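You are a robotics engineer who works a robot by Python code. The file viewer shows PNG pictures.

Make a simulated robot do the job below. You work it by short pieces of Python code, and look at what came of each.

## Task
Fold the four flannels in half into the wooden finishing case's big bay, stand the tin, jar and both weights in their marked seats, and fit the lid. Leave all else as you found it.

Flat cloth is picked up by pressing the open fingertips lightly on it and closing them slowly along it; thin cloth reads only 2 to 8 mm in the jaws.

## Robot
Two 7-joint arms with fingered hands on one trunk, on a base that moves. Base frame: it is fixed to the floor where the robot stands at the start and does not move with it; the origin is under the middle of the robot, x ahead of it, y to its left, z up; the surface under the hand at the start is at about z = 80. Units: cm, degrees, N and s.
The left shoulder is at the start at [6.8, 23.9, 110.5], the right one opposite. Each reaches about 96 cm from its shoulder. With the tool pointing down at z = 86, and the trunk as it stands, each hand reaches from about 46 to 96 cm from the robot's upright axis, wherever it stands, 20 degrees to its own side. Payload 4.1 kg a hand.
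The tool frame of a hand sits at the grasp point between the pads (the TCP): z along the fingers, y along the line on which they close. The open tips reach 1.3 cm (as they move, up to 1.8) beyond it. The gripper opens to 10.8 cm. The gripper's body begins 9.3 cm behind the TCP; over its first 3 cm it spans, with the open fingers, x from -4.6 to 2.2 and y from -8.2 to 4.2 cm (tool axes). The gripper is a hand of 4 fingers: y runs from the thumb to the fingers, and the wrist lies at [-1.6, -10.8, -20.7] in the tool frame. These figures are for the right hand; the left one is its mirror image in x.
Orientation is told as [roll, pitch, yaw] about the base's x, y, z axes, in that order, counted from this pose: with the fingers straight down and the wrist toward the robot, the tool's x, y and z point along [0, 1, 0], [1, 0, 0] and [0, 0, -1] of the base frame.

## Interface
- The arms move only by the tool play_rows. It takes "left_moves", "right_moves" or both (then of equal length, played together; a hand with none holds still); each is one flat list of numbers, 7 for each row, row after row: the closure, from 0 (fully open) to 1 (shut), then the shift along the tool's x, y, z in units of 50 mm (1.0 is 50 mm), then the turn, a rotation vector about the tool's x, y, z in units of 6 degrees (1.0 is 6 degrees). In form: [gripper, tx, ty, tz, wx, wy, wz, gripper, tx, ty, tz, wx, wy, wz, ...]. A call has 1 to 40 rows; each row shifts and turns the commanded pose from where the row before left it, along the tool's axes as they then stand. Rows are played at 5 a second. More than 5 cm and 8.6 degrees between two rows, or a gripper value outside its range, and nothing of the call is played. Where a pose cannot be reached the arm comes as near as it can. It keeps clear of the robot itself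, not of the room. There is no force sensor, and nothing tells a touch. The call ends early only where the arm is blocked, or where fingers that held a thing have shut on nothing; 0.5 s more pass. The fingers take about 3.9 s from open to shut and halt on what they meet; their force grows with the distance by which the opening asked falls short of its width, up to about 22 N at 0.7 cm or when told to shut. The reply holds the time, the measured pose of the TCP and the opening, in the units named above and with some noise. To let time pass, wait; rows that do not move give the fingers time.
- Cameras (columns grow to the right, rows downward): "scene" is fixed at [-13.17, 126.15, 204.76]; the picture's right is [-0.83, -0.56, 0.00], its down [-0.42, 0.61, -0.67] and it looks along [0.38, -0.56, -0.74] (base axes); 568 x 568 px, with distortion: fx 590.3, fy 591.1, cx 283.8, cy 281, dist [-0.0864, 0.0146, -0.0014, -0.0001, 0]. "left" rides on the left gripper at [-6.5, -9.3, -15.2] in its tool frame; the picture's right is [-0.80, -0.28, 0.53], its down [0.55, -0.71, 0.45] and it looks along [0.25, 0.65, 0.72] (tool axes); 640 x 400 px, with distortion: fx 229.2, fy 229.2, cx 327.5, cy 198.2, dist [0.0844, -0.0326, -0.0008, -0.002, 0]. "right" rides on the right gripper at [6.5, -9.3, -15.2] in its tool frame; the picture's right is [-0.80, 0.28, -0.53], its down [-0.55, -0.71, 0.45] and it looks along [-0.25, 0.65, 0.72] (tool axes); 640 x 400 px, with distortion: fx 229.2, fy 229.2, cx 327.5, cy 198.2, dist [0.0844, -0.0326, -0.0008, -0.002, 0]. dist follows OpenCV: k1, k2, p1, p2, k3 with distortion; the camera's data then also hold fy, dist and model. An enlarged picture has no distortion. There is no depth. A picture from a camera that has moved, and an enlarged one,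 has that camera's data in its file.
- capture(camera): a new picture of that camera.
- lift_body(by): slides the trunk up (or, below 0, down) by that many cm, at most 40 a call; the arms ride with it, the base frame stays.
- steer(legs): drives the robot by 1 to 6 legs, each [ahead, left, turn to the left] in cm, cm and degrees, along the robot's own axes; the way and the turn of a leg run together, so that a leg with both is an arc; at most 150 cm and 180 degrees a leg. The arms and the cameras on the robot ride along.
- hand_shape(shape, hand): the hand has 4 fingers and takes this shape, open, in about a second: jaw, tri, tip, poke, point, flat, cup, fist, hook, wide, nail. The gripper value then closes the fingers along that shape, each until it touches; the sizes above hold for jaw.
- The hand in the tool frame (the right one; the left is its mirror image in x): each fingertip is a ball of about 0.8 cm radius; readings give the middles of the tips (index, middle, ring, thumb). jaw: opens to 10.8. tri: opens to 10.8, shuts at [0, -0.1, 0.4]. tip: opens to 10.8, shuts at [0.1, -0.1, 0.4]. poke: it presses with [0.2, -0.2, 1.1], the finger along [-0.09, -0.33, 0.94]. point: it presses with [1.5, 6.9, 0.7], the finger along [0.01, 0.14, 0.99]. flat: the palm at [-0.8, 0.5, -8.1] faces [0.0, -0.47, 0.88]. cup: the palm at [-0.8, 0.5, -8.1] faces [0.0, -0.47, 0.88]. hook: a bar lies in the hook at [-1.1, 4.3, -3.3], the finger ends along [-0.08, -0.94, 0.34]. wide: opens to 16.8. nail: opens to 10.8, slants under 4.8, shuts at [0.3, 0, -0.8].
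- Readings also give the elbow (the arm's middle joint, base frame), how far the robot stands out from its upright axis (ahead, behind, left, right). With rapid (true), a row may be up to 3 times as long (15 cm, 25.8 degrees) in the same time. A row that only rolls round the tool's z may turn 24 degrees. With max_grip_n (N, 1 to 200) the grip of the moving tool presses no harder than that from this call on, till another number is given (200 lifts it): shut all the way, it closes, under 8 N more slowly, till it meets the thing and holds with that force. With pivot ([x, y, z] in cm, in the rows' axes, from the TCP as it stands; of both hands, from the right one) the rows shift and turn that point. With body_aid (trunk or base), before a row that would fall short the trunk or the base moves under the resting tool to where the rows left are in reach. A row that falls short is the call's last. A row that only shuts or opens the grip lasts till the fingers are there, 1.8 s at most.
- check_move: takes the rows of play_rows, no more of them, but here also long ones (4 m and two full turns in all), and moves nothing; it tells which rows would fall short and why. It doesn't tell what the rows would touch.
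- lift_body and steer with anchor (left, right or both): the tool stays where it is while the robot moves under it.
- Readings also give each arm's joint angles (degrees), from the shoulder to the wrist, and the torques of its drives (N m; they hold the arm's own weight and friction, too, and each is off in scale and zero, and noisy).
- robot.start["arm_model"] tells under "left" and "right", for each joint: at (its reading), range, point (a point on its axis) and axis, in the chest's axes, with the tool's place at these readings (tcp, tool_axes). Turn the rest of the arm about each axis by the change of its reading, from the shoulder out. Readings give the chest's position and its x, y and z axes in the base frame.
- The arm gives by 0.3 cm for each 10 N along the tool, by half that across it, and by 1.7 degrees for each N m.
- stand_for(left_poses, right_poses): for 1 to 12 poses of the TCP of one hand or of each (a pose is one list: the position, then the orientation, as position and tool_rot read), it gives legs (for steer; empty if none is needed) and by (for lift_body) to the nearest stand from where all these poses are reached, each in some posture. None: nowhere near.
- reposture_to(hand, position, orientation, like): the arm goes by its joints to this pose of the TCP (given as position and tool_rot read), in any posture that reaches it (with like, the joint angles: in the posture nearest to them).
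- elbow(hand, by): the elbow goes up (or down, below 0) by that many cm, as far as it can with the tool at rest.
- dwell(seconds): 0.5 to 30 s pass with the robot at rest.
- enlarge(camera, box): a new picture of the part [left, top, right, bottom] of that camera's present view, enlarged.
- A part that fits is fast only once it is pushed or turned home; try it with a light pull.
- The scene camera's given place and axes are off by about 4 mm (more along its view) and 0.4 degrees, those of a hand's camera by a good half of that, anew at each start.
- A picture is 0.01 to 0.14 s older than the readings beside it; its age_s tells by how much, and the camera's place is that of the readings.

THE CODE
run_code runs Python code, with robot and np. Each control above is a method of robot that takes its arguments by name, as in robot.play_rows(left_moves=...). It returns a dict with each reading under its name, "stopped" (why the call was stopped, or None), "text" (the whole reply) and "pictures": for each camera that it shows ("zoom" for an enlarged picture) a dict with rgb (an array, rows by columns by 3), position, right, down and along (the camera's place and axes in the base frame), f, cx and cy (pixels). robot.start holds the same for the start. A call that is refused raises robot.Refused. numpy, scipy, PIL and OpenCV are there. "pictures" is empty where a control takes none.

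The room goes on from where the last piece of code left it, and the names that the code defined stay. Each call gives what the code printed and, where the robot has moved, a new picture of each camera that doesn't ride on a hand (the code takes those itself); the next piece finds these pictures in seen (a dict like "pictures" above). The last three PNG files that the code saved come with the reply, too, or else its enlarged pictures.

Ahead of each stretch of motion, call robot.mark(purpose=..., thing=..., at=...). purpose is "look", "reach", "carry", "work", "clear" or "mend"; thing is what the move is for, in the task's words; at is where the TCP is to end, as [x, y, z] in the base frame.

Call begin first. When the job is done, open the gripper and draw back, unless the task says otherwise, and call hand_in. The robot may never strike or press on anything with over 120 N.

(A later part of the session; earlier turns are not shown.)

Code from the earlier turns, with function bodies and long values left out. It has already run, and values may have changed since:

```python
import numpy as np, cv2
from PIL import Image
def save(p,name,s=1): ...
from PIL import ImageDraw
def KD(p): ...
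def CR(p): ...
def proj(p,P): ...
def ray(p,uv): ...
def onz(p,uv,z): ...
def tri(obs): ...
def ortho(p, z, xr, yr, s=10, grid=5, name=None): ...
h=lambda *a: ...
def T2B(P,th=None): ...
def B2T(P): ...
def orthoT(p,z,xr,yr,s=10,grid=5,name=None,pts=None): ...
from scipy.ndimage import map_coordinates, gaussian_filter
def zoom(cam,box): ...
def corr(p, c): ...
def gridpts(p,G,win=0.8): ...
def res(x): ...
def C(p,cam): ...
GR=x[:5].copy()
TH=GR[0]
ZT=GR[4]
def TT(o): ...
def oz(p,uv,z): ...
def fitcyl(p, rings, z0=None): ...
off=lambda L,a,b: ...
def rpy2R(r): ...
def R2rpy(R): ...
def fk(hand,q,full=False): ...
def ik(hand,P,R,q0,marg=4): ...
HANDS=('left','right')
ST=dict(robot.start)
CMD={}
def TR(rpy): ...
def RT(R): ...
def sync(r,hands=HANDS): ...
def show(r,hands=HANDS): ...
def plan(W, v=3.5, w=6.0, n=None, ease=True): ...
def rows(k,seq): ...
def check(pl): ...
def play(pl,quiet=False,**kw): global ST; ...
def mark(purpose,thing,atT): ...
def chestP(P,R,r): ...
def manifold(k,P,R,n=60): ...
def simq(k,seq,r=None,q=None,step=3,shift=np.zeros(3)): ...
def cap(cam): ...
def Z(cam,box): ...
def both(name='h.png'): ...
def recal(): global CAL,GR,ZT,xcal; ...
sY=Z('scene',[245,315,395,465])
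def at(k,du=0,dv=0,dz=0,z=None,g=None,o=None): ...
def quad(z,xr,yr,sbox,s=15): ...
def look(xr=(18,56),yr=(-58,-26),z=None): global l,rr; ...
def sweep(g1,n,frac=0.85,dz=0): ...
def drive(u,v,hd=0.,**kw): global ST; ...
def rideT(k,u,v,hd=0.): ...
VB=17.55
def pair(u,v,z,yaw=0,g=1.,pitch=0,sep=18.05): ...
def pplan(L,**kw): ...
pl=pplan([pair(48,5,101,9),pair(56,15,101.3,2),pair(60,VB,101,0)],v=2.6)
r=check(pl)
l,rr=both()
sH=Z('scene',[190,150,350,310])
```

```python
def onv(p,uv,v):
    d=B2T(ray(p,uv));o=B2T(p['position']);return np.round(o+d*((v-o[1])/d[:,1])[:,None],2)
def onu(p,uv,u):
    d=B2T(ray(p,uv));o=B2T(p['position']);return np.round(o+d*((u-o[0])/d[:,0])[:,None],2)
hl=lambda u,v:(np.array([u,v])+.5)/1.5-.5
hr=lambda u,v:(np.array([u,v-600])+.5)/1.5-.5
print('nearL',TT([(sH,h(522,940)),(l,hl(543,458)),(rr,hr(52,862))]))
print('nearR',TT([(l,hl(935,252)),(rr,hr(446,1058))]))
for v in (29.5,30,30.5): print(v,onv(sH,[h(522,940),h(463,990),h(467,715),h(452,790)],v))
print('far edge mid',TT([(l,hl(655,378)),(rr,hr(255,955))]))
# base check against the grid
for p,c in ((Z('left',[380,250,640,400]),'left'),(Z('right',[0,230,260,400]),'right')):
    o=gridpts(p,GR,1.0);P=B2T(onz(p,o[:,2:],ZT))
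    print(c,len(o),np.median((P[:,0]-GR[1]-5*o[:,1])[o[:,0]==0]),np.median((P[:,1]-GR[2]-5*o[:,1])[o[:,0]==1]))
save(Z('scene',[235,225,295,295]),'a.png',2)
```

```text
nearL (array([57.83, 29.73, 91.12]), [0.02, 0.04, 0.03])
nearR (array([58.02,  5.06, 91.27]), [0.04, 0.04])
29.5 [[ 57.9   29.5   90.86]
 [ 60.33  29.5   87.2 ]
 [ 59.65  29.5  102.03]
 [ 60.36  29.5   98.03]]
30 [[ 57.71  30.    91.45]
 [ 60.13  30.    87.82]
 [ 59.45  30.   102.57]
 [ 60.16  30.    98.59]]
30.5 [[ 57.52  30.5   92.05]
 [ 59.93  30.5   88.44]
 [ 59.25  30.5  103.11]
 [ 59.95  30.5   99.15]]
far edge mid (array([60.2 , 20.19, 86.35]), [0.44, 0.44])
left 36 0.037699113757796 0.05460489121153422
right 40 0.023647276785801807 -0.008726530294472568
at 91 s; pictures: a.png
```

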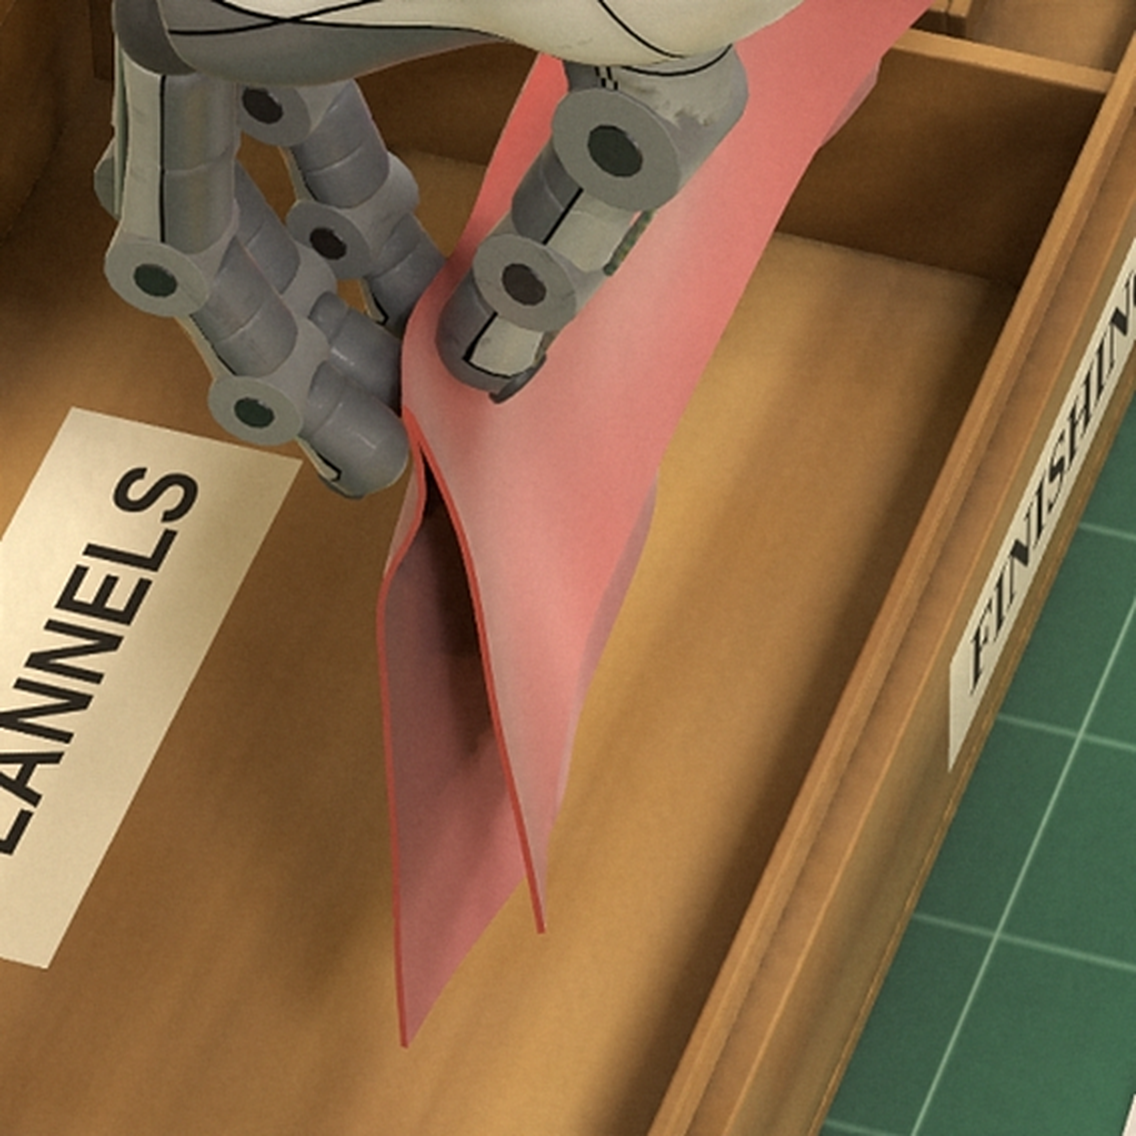

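```python
mark('carry','red flannel',[69,VB+.15,83.2])
v=VB+.15
pl=pplan([pair(58.9,v,96.5),pair(58.8,v,94.3),pair(61,v,92.4),pair(64.4,v,89.4),pair(67.2,v,86.2),pair(69,v,83.2)],v=1.4)
r=check(pl)
if 'every row' in r['text']: play(pl)
def lookbay(z=81):
    global l,rr,sB_
    l,rr=cap('left'),cap('right')
    Image.fromarray(np.hstack([l['rgb'],rr['rgb']])).save('h.png')
    sB_=Z('scene',[190,205,305,320]);save(sB_,'a.png',2)
    ims=[]
    for p in (l,rr):
        orthoT(p,z,(53,80),(0,36),17,5,'/tmp/t.bmp');ims.append(np.array(Image.open('/tmp/t.bmp')))
    Image.fromarray(np.hstack(ims)).save('o.png')
lookbay()
```

```text
every row is in reach
left fingertips at the last pose, as now bent (base frame): [[59.9, 44.4, 82.8], [59.5, 46.1, 82.8], [58.6, 47.6, 83.1], [58.4, 44.6, 83.1]]
right fingertips at the last pose, as now bent (base frame): [[64.6, 28.7, 82.8], [65.0, 26.9, 82.9], [64.9, 25.1, 83.3], [63.3, 27.7, 83.2]]
t 95.4 stopped None base [-12.45  17.32] -0.02 chest z 110.38
left T [68.93 26.63 83.37] [-0.3   0.   -0.02] cmd [69.   26.72 83.2 ] w 0.48 elbow [ 33.61  51.46 112.5 ]
   q [85.7, 37.5, -94.9, 80.1, 56.6, -53.4, 78.2] tq [22.74, 7.08, 5.42, -0.53, -0.78, 0.1, -0.22]
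   tips [[-0.82, 0.96, 0.34], [0.99, 1.05, 0.35], [2.65, 0.61, 0.18], [-0.27, -0.38, 0.16]]
right T [68.87  8.75 83.38] [ 0.    0.   -0.12] cmd [69.    8.68 83.2 ] w 0.25 elbow [ 33.58 -15.6  108.6 ]
   q [78.9, 33.7, -69.3, 57.9, -121.0, 60.1, -133.7] tq [22.61, 9.07, 8.01, -1.19, 0.07, -0.2, -0.06]
   tips [[0.81, 1.14, 0.5], [-0.99, 0.92, 0.37], [-2.79, 0.44, 0.01], [0.18, -0.48, 0.07]]
at 95 s; pictures: scene, h.png, a.png, o.png
```

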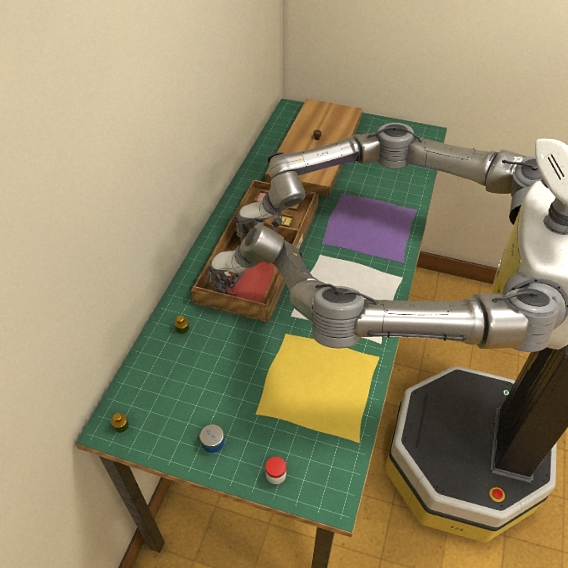

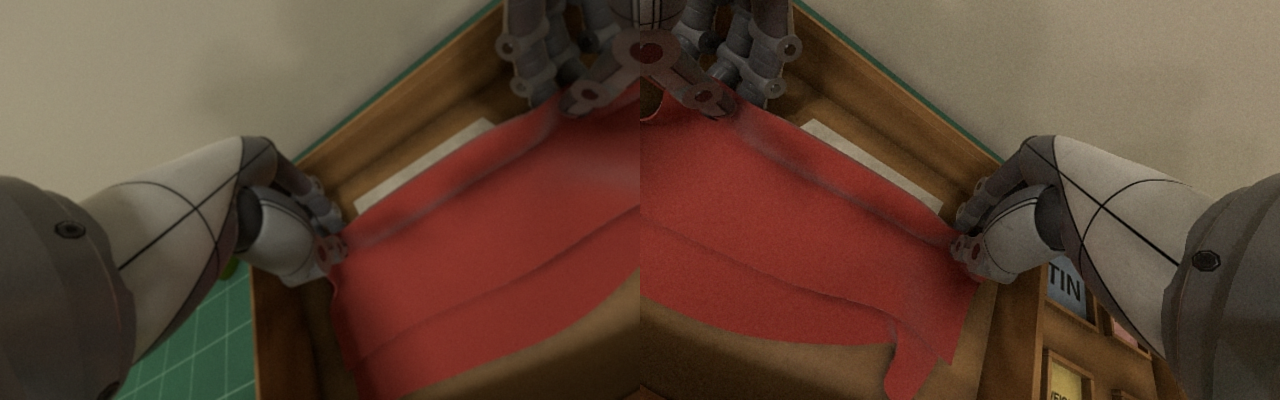

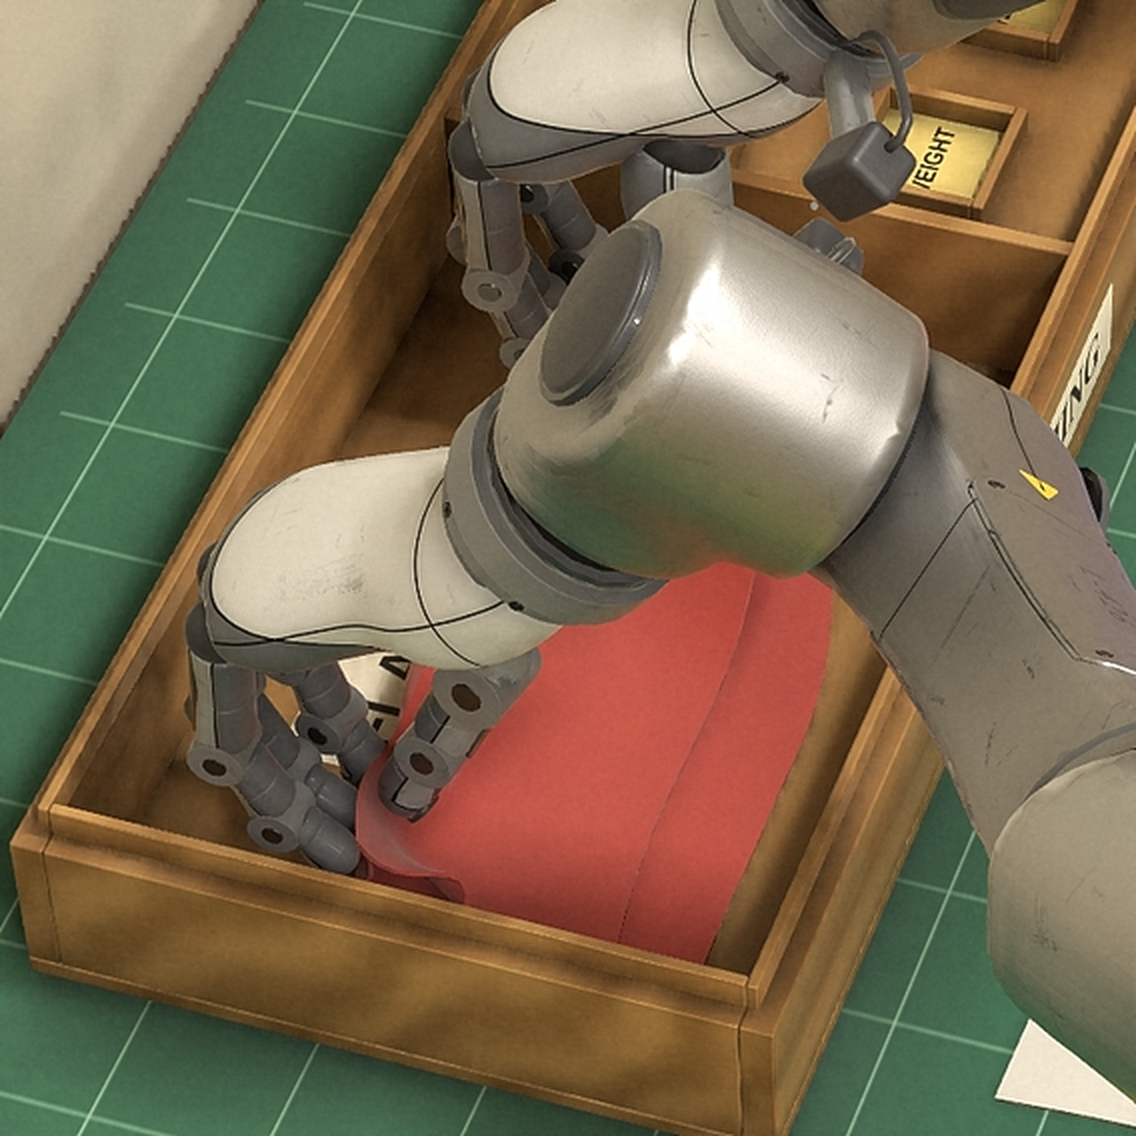

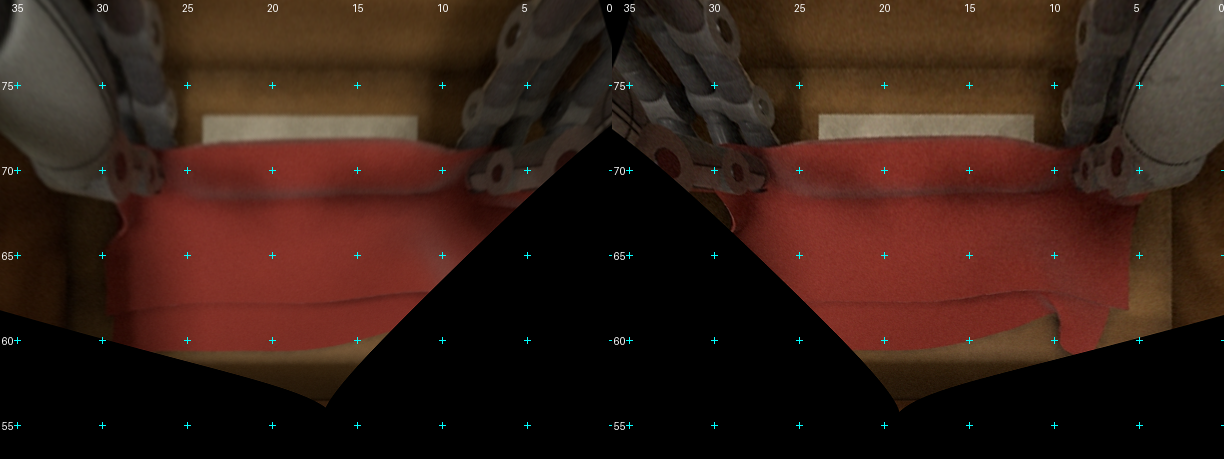

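```python
a=Z('right',[170,270,370,400]);save(a,'a.png',2)
a=Z('right',[0,60,200,190]);save(a,'b.png',2)
a=Z('left',[480,80,640,280]);save(a,'c.png',2)
```

```text
at 95 s; pictures: a.png, b.png, c.png
```

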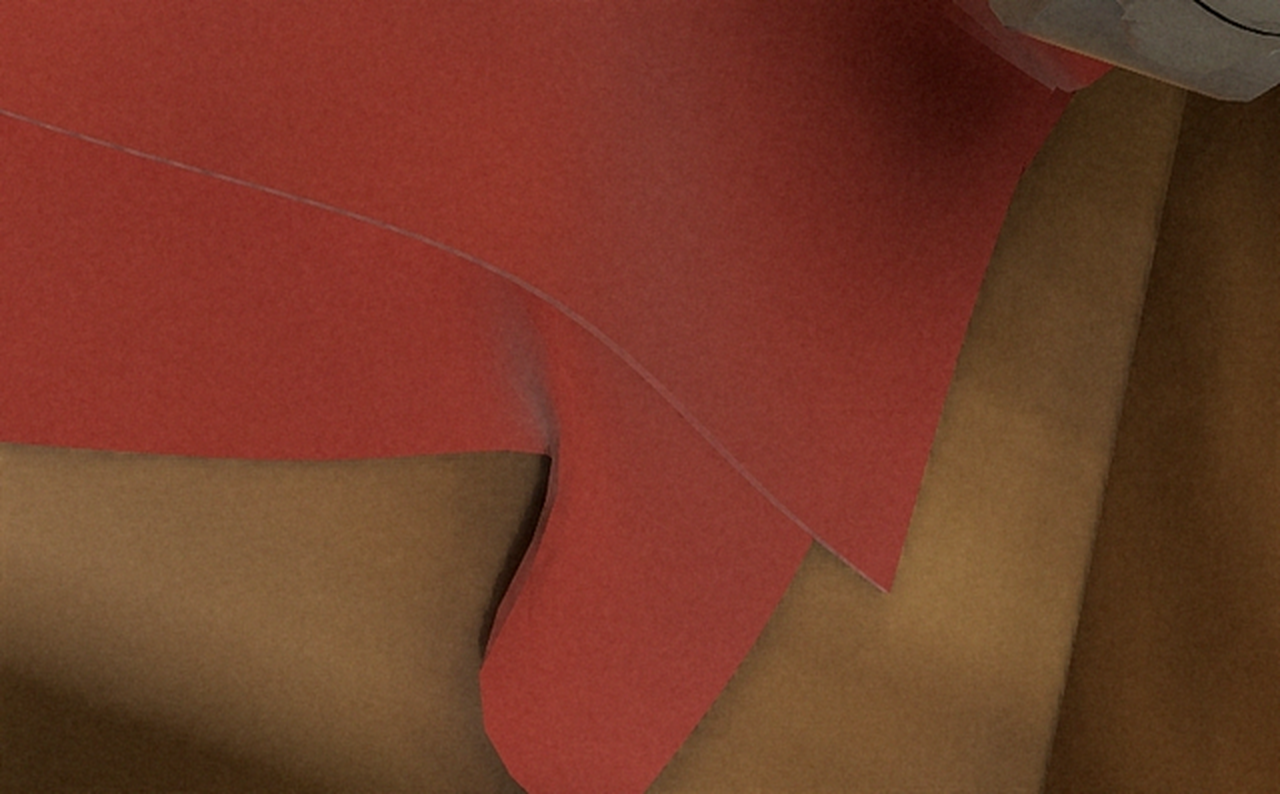

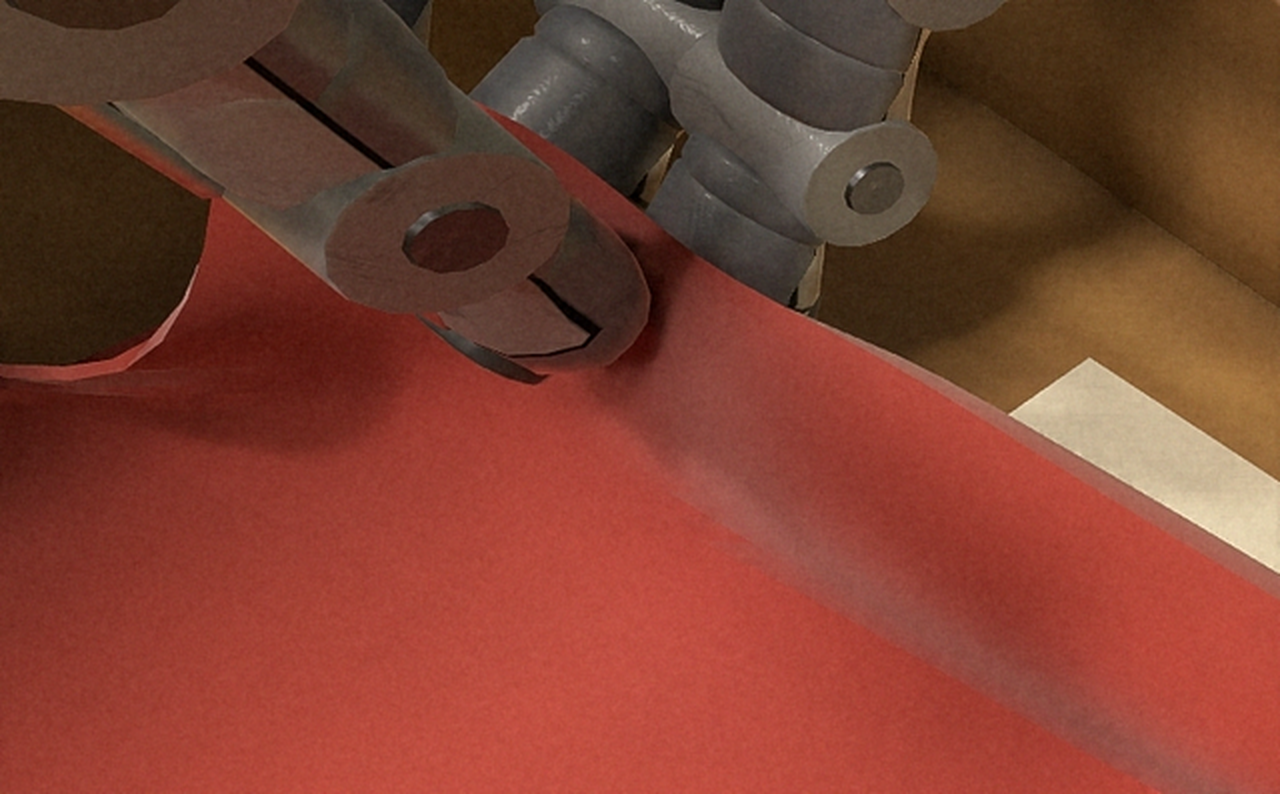

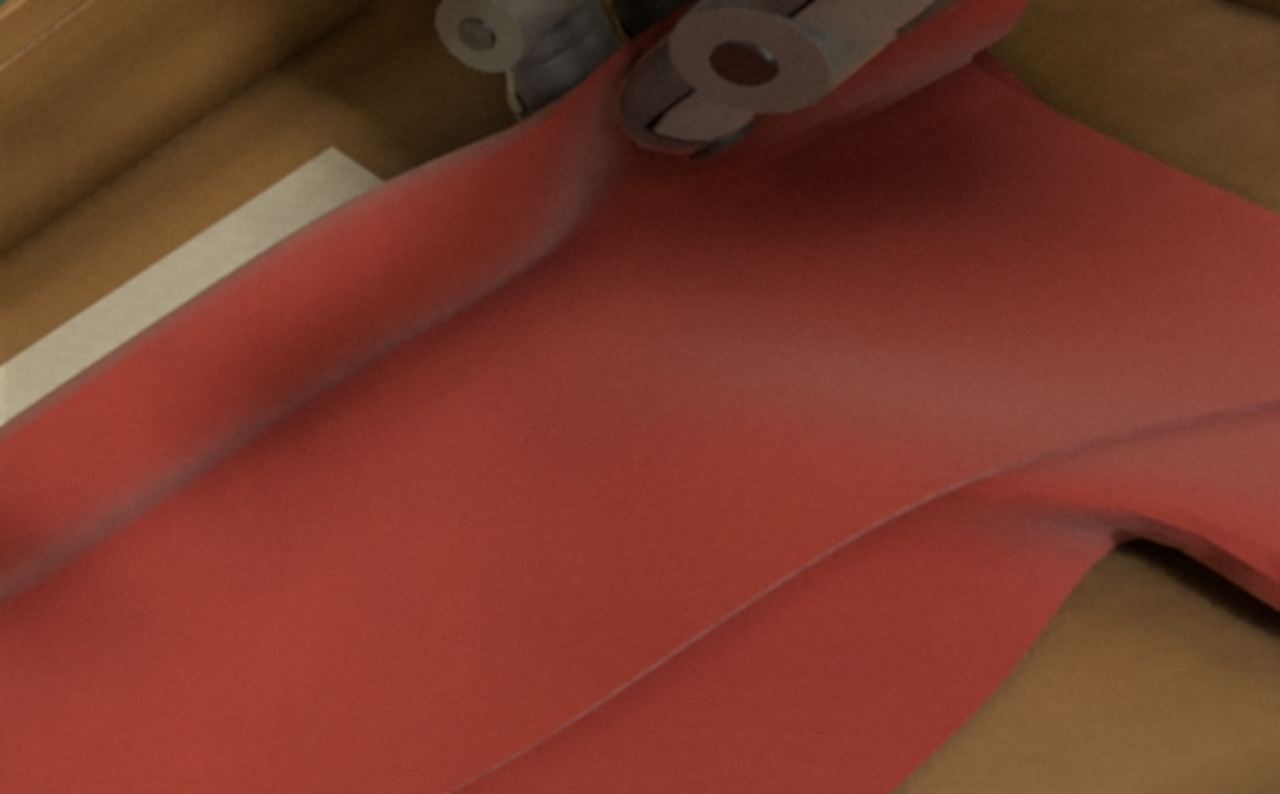

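```python
mark('mend','red flannel',[53.5,v,100])
pl=pplan([pair(66,v,88),pair(61,v,96),pair(57,v,101),pair(53.5,v,100)],v=2.0)
r=check(pl)
if 'every row' in r['text']: play(pl,quiet=True)
mark('mend','red flannel',[69.3,v,83.3])
pl=pplan([pair(53.7,v,97),pair(57.5,v,94.3),pair(62,v,91.3),pair(66.3,v,87.5),pair(69.3,v,83.3)],v=1.4)
r=check(pl)
if 'every row' in r['text']: play(pl)
lookbay()
```

```text
every row is in reach
left fingertips at the last pose, as now bent (base frame): [[45.0, 40.1, 99.6], [44.6, 41.8, 99.6], [43.7, 43.3, 99.9], [43.5, 40.3, 99.9]]
right fingertips at the last pose, as now bent (base frame): [[49.7, 24.4, 99.6], [50.0, 22.6, 99.7], [50.0, 20.7, 100.1], [48.4, 23.4, 100.0]]
every row is in reach
left fingertips at the last pose, as now bent (base frame): [[60.2, 44.5, 83.0], [59.8, 46.2, 82.9], [58.9, 47.7, 83.2], [58.7, 44.7, 83.3]]
right fingertips at the last pose, as now bent (base frame): [[64.9, 28.8, 82.9], [65.3, 27.0, 83.0], [65.2, 25.1, 83.4], [63.6, 27.8, 83.3]]
t 105.0 stopped None base [-12.45  17.32] -0.02 chest z 110.54
left T [69.26 26.65 83.38] [-0.2   0.   -0.02] cmd [69.3  26.72 83.3 ] w 0.48 elbow [ 33.58  51.36 112.3 ]
   q [85.2, 37.1, -94.0, 79.3, 56.5, -53.7, 77.3] tq [24.93, 7.65, 6.45, -0.5, -1.05, 0.28, -0.19]
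   tips [[-0.82, 0.96, 0.34], [0.99, 1.05, 0.35], [2.65, 0.61, 0.18], [-0.27, -0.38, 0.16]]
right T [69.23  8.73 83.42] [ 0.    0.   -0.12] cmd [69.3   8.68 83.3 ] w 0.25 elbow [ 33.66 -15.31 108.9 ]
   q [79.3, 33.5, -69.8, 57.0, -120.4, 59.5, -134.1] tq [24.95, 9.87, 8.28, -0.19, 0.46, -0.34, -0.14]
   tips [[0.81, 1.14, 0.5], [-1.02, 1.03, 0.4], [-2.79, 0.44, 0.01], [0.18, -0.48, 0.07]]
at 105 s; pictures: scene, h.png, a.png, o.png
```

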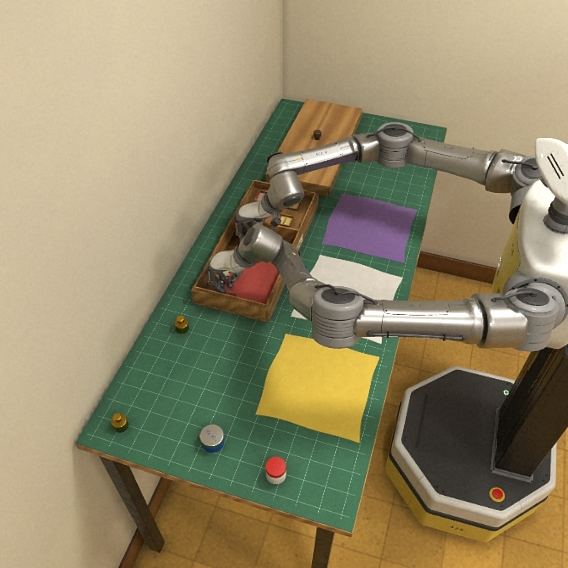

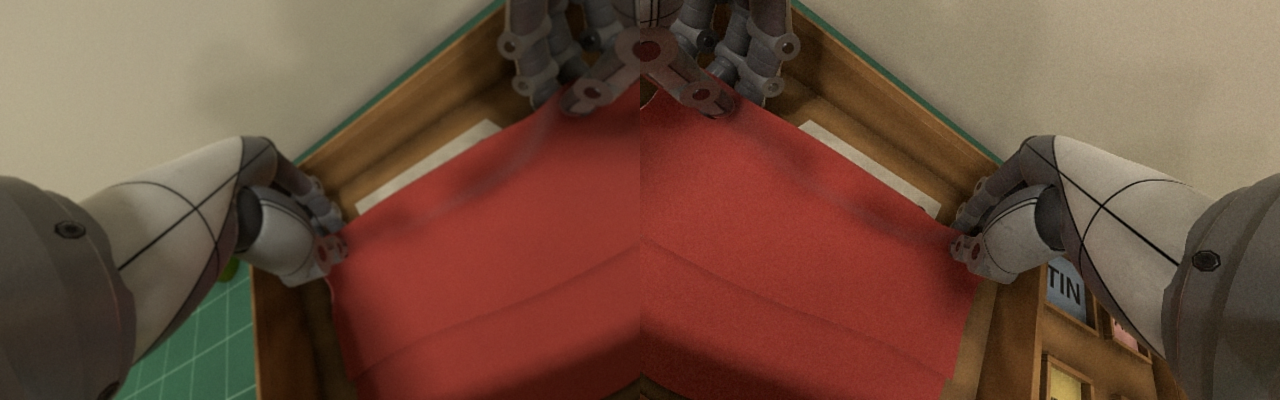

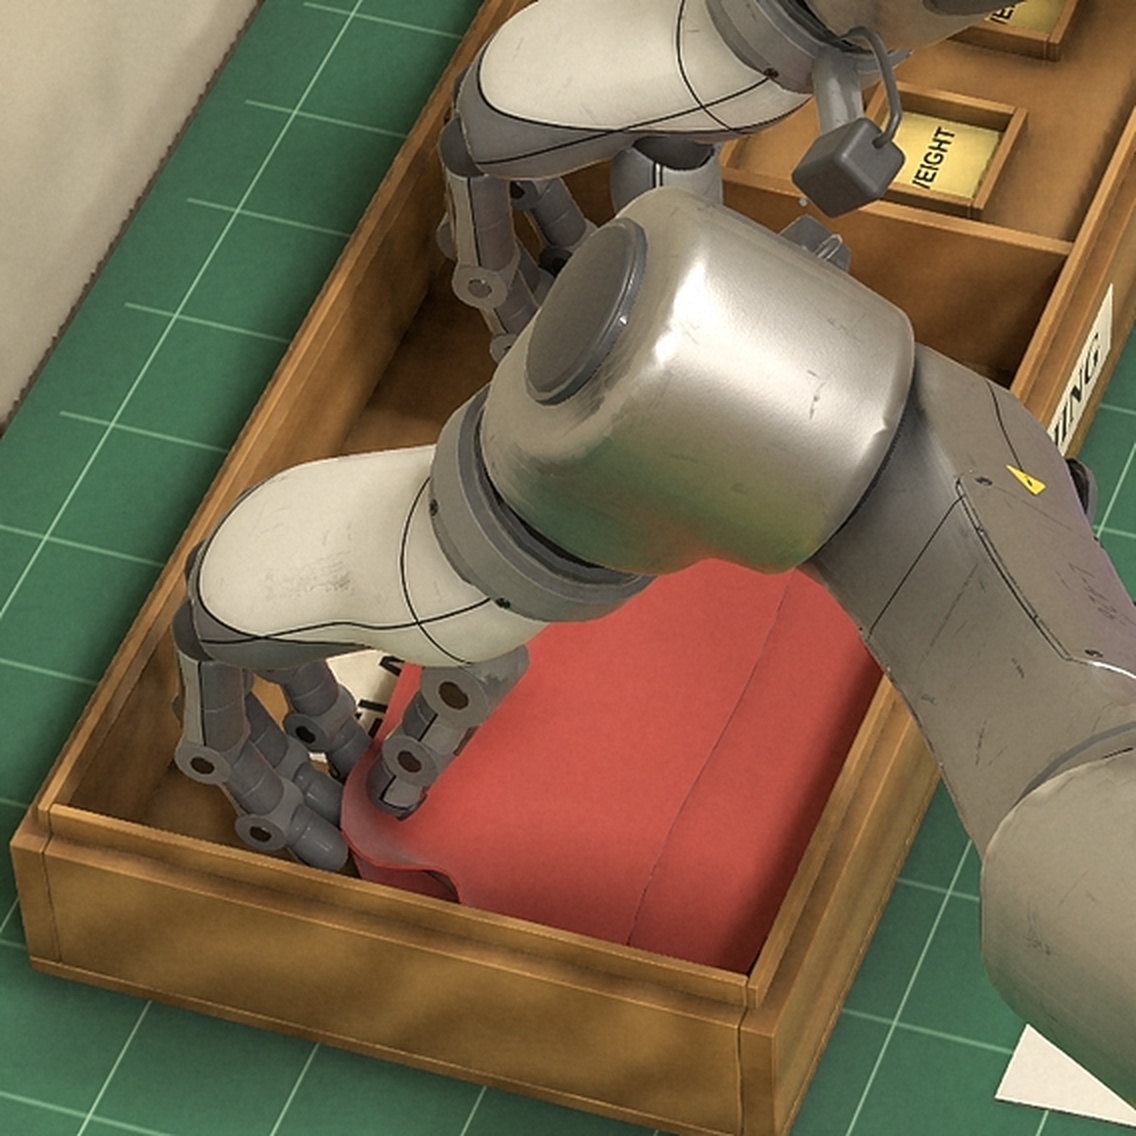

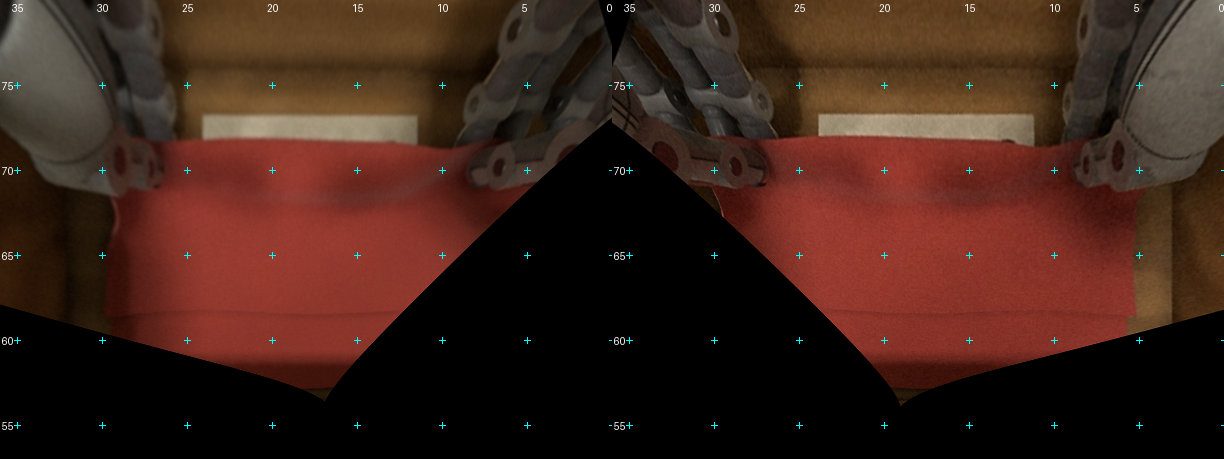

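```python
import matplotlib
```

```text
Traceback (most recent call last):
  File "code37", line 2, in <module>
    import matplotlib
ModuleNotFoundError: No module named 'matplotlib'
at 105 s; pictures: none, as the robot has not moved
```

```python
def edgeprof(p,A,B,chan,z,n=200,win=1.5):
    A=np.array(A,float);B=np.array(B,float);d=(B-A)/np.linalg.norm(B-A);nn=np.array([-d[1],d[0]])
    im=gaussian_filter(chan(p['rgb'].astype(float)),0.8);t=np.linspace(-win,win,151);out=[]
    for s in np.linspace(0.02,0.98,n):
        P=A+(B-A)*s+t[:,None]*nn;uv=proj(p,T2B(np.c_[P,np.full(len(t),z)]));f=map_coordinates(im,[uv[:,1],uv[:,0]],order=1)
        g=abs(np.gradient(f));k=g.argmax();w=g[max(k-10,0):k+11]**2;out.append((s*np.linalg.norm(B-A),w@t[max(k-10,0):k+11]/w.sum()))
    return np.array(out)
Yc=[(49.46,60.63),(49.93,35.62),(24.52,35.34),(24.07,60.46)]
from scipy.interpolate import make_lsq_spline
I=Image.new('RGB',(1100,900),'white');d=ImageDraw.Draw(I);profs=[]
for i in range(4):
    e=edgeprof(sY,Yc[i],Yc[(i+1)%4],lambda a:a[...,0]-a[...,2],ZT+.2);profs.append(e)
    for s,o in e: d.ellipse([50+s*40-1,110+i*220-o*120-1,50+s*40+1,110+i*220-o*120+1],fill='black')
    d.line([50,110+i*220,1050,110+i*220],fill='gray')
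    L=e[-1,0]/0.98;rs=[]
    for N in range(3,14):
        kn=np.r_[[0]*4,np.linspace(0,L,N+1)[1:-1],[L]*4];sp=make_lsq_spline(e[:,0],e[:,1],kn);rs.append(round(float(np.std(sp(e[:,0])-e[:,1]))*10,3))
    print(i,round(L,2),dict(zip(range(3,14),rs)))
I.save('a.png')
```

```text
0 25.01 {3: 0.466, 4: 0.058, 5: 0.087, 6: 0.044, 7: 0.03, 8: 0.027, 9: 0.026, 10: 0.025, 11: 0.025, 12: 0.025, 13: 0.025}
1 25.41 {3: 0.285, 4: 0.074, 5: 0.102, 6: 0.073, 7: 0.048, 8: 0.047, 9: 0.054, 10: 0.048, 11: 0.039, 12: 0.039, 13: 0.04}
2 25.12 {3: 0.452, 4: 0.067, 5: 0.095, 6: 0.05, 7: 0.039, 8: 0.037, 9: 0.035, 10: 0.035, 11: 0.035, 12: 0.035, 13: 0.035}
3 25.39 {3: 0.228, 4: 0.062, 5: 0.038, 6: 0.027, 7: 0.027, 8: 0.026, 9: 0.026, 10: 0.025, 11: 0.024, 12: 0.024, 13: 0.024}
at 105 s; pictures: a.png
```

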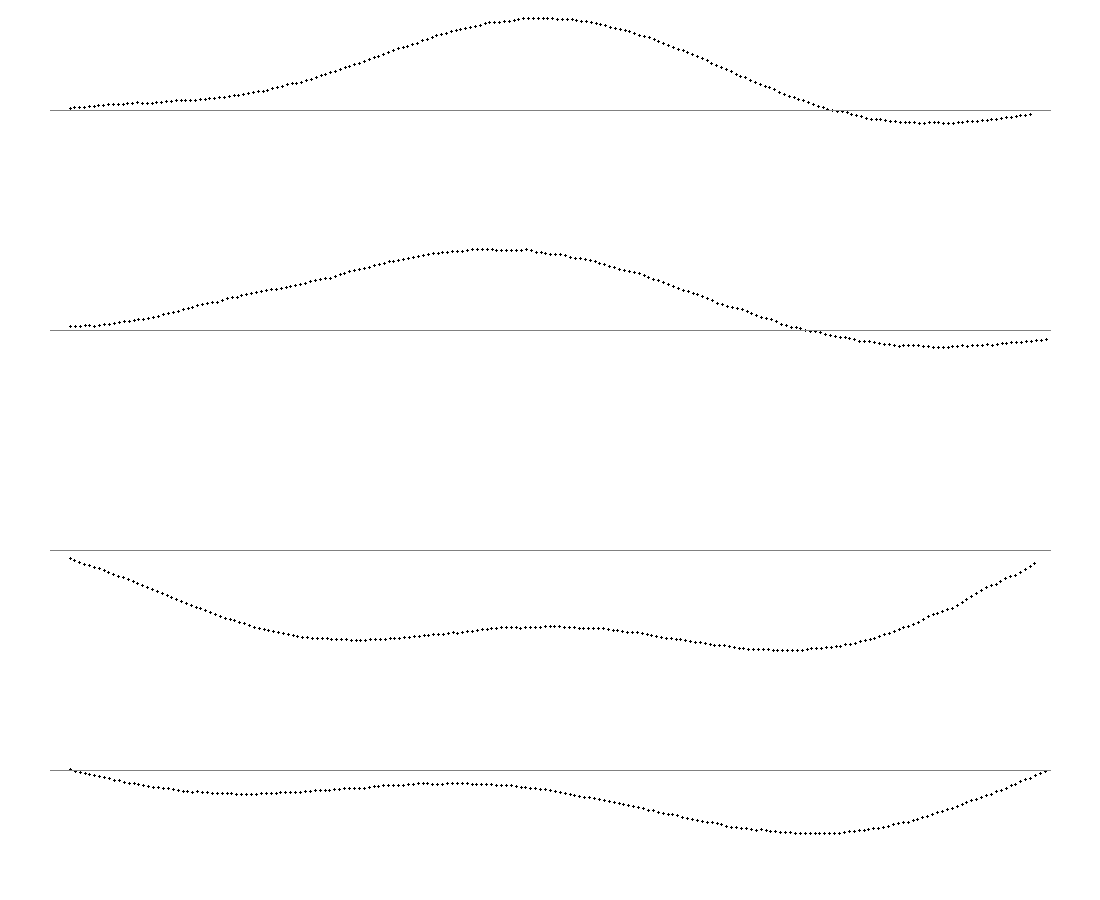

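```python
mark('work','red flannel',[59.6,v,91.4])
pl=pplan([pair(66,v,87),pair(62.5,v,90.8),pair(59.6,v,91.4)],v=1.2)
play(pl)
lookbay()
```

```text
t 108.7 stopped None base [-12.45  17.32] -0.02 chest z 110.45
left T [59.51 26.66 91.45] [-0.3   0.   -0.02] cmd [59.6  26.73 91.4 ] w 0.48 elbow [ 30.85  57.37 118.5 ]
   q [91.3, 49.3, -92.1, 106.1, 56.0, -65.3, 88.3] tq [22.21, 6.31, 7.04, -0.32, -1.0, 0.12, -0.18]
   tips [[-0.82, 0.96, 0.34], [0.99, 1.05, 0.35], [2.65, 0.61, 0.18], [-0.27, -0.38, 0.16]]
right T [59.44  8.72 91.44] [ 0.   -0.1  -0.22] cmd [59.6   8.67 91.4 ] w 0.25 elbow [ 31.5  -21.66 114.1 ]
   q [83.4, 45.5, -69.1, 85.0, -119.6, 72.7, -119.5] tq [23.46, 8.22, 10.5, -1.89, 0.35, -0.26, -0.11]
   tips [[0.81, 1.14, 0.5], [-1.02, 1.03, 0.4], [-2.79, 0.44, 0.01], [0.18, -0.48, 0.07]]
at 109 s; pictures: scene, h.png, a.png, o.png
```

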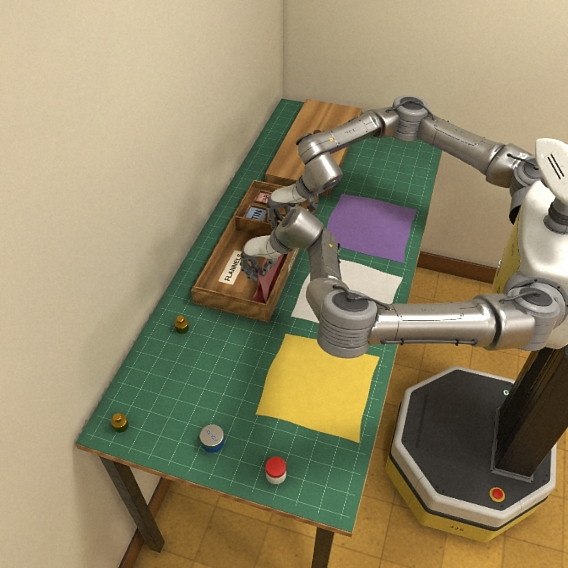

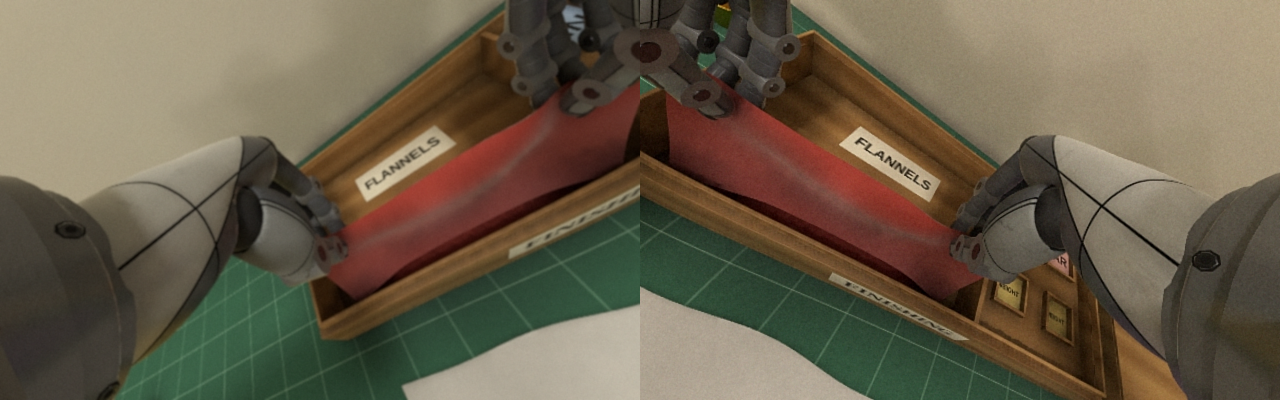

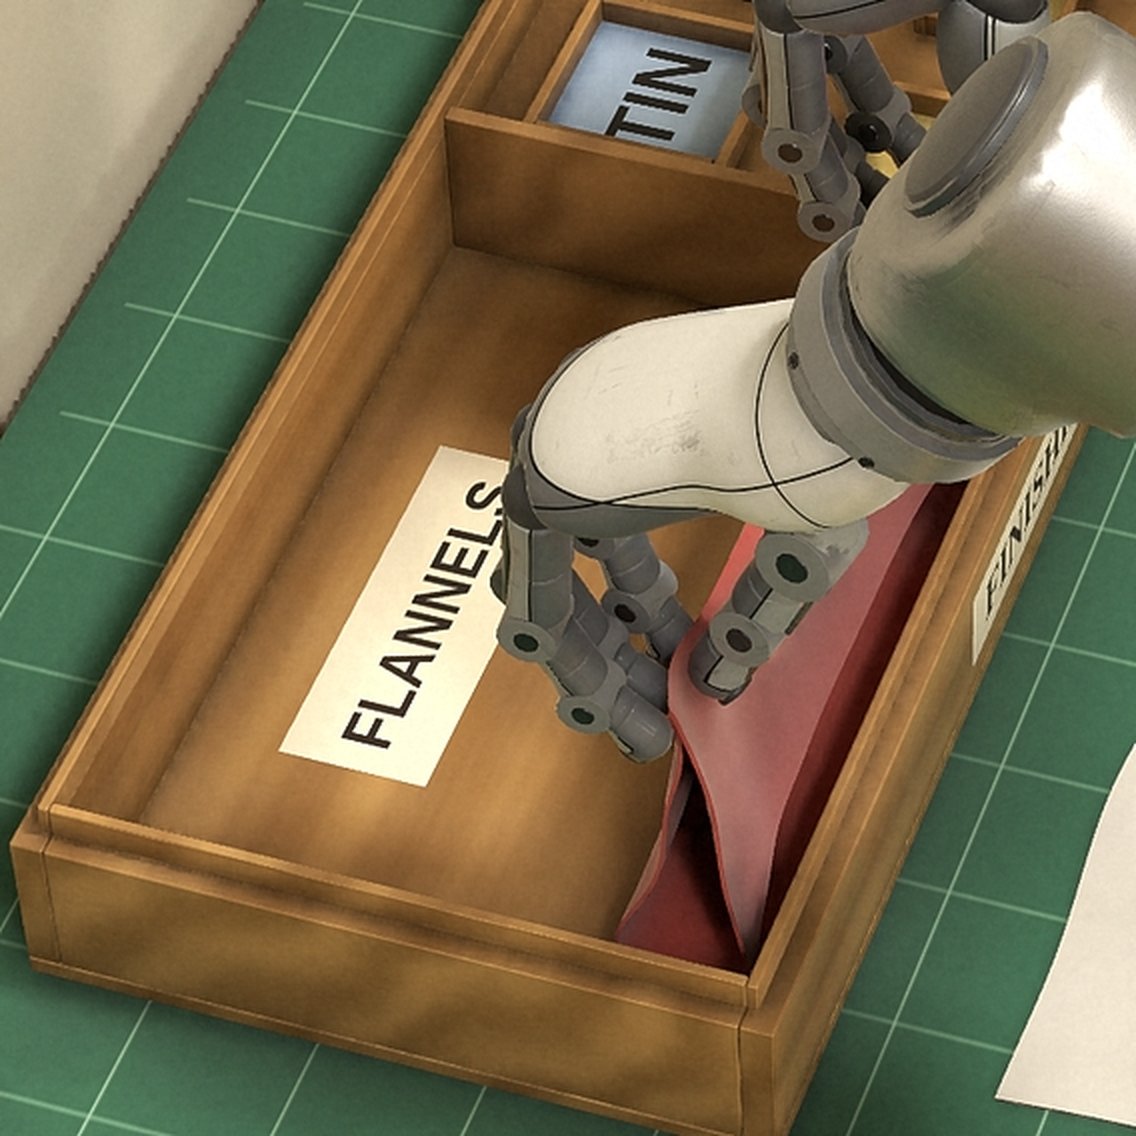

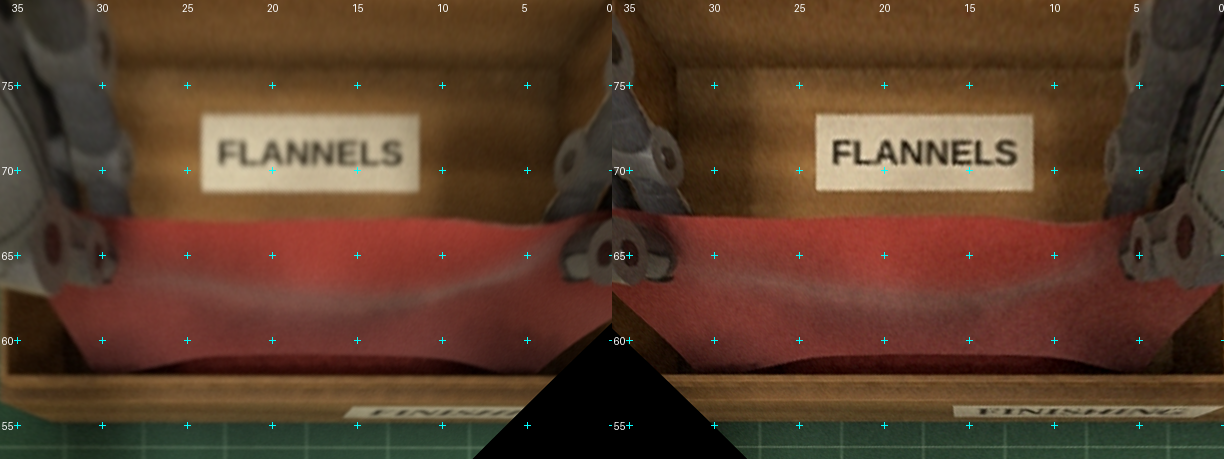

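```python
mark('work','red flannel',[65.6,v,84.8])
pl=pplan([pair(61.2,v,90.4),pair(63.3,v,88.5),pair(65,v,86.2),pair(65.7,v,84.6)],v=1.0)
play(pl)
lookbay()
```

```text
t 112.5 stopped None base [-12.45  17.32] -0.02 chest z 110.39
left T [65.6  26.66 84.63] [-0.2   0.   -0.02] cmd [65.7  26.73 84.6 ] w 0.48 elbow [ 32.76  53.89 113.7 ]
   q [86.2, 41.7, -94.3, 89.9, 53.8, -57.3, 83.2] tq [23.93, 7.0, 6.84, -0.17, -0.97, 0.24, -0.21]
   tips [[-0.82, 0.96, 0.34], [0.99, 1.05, 0.35], [2.65, 0.61, 0.18], [-0.27, -0.38, 0.16]]
right T [65.63  8.7  84.68] [ 0.    0.   -0.22] cmd [65.7   8.68 84.6 ] w 0.25 elbow [ 32.95 -18.13 110.  ]
   q [79.7, 38.1, -70.8, 68.5, -121.6, 63.4, -127.1] tq [24.14, 9.46, 9.83, -0.15, 0.24, -0.28, -0.05]
   tips [[0.81, 1.14, 0.5], [-1.02, 1.03, 0.4], [-2.79, 0.44, 0.01], [0.18, -0.48, 0.07]]
at 113 s; pictures: scene, h.png, a.png, o.png
```

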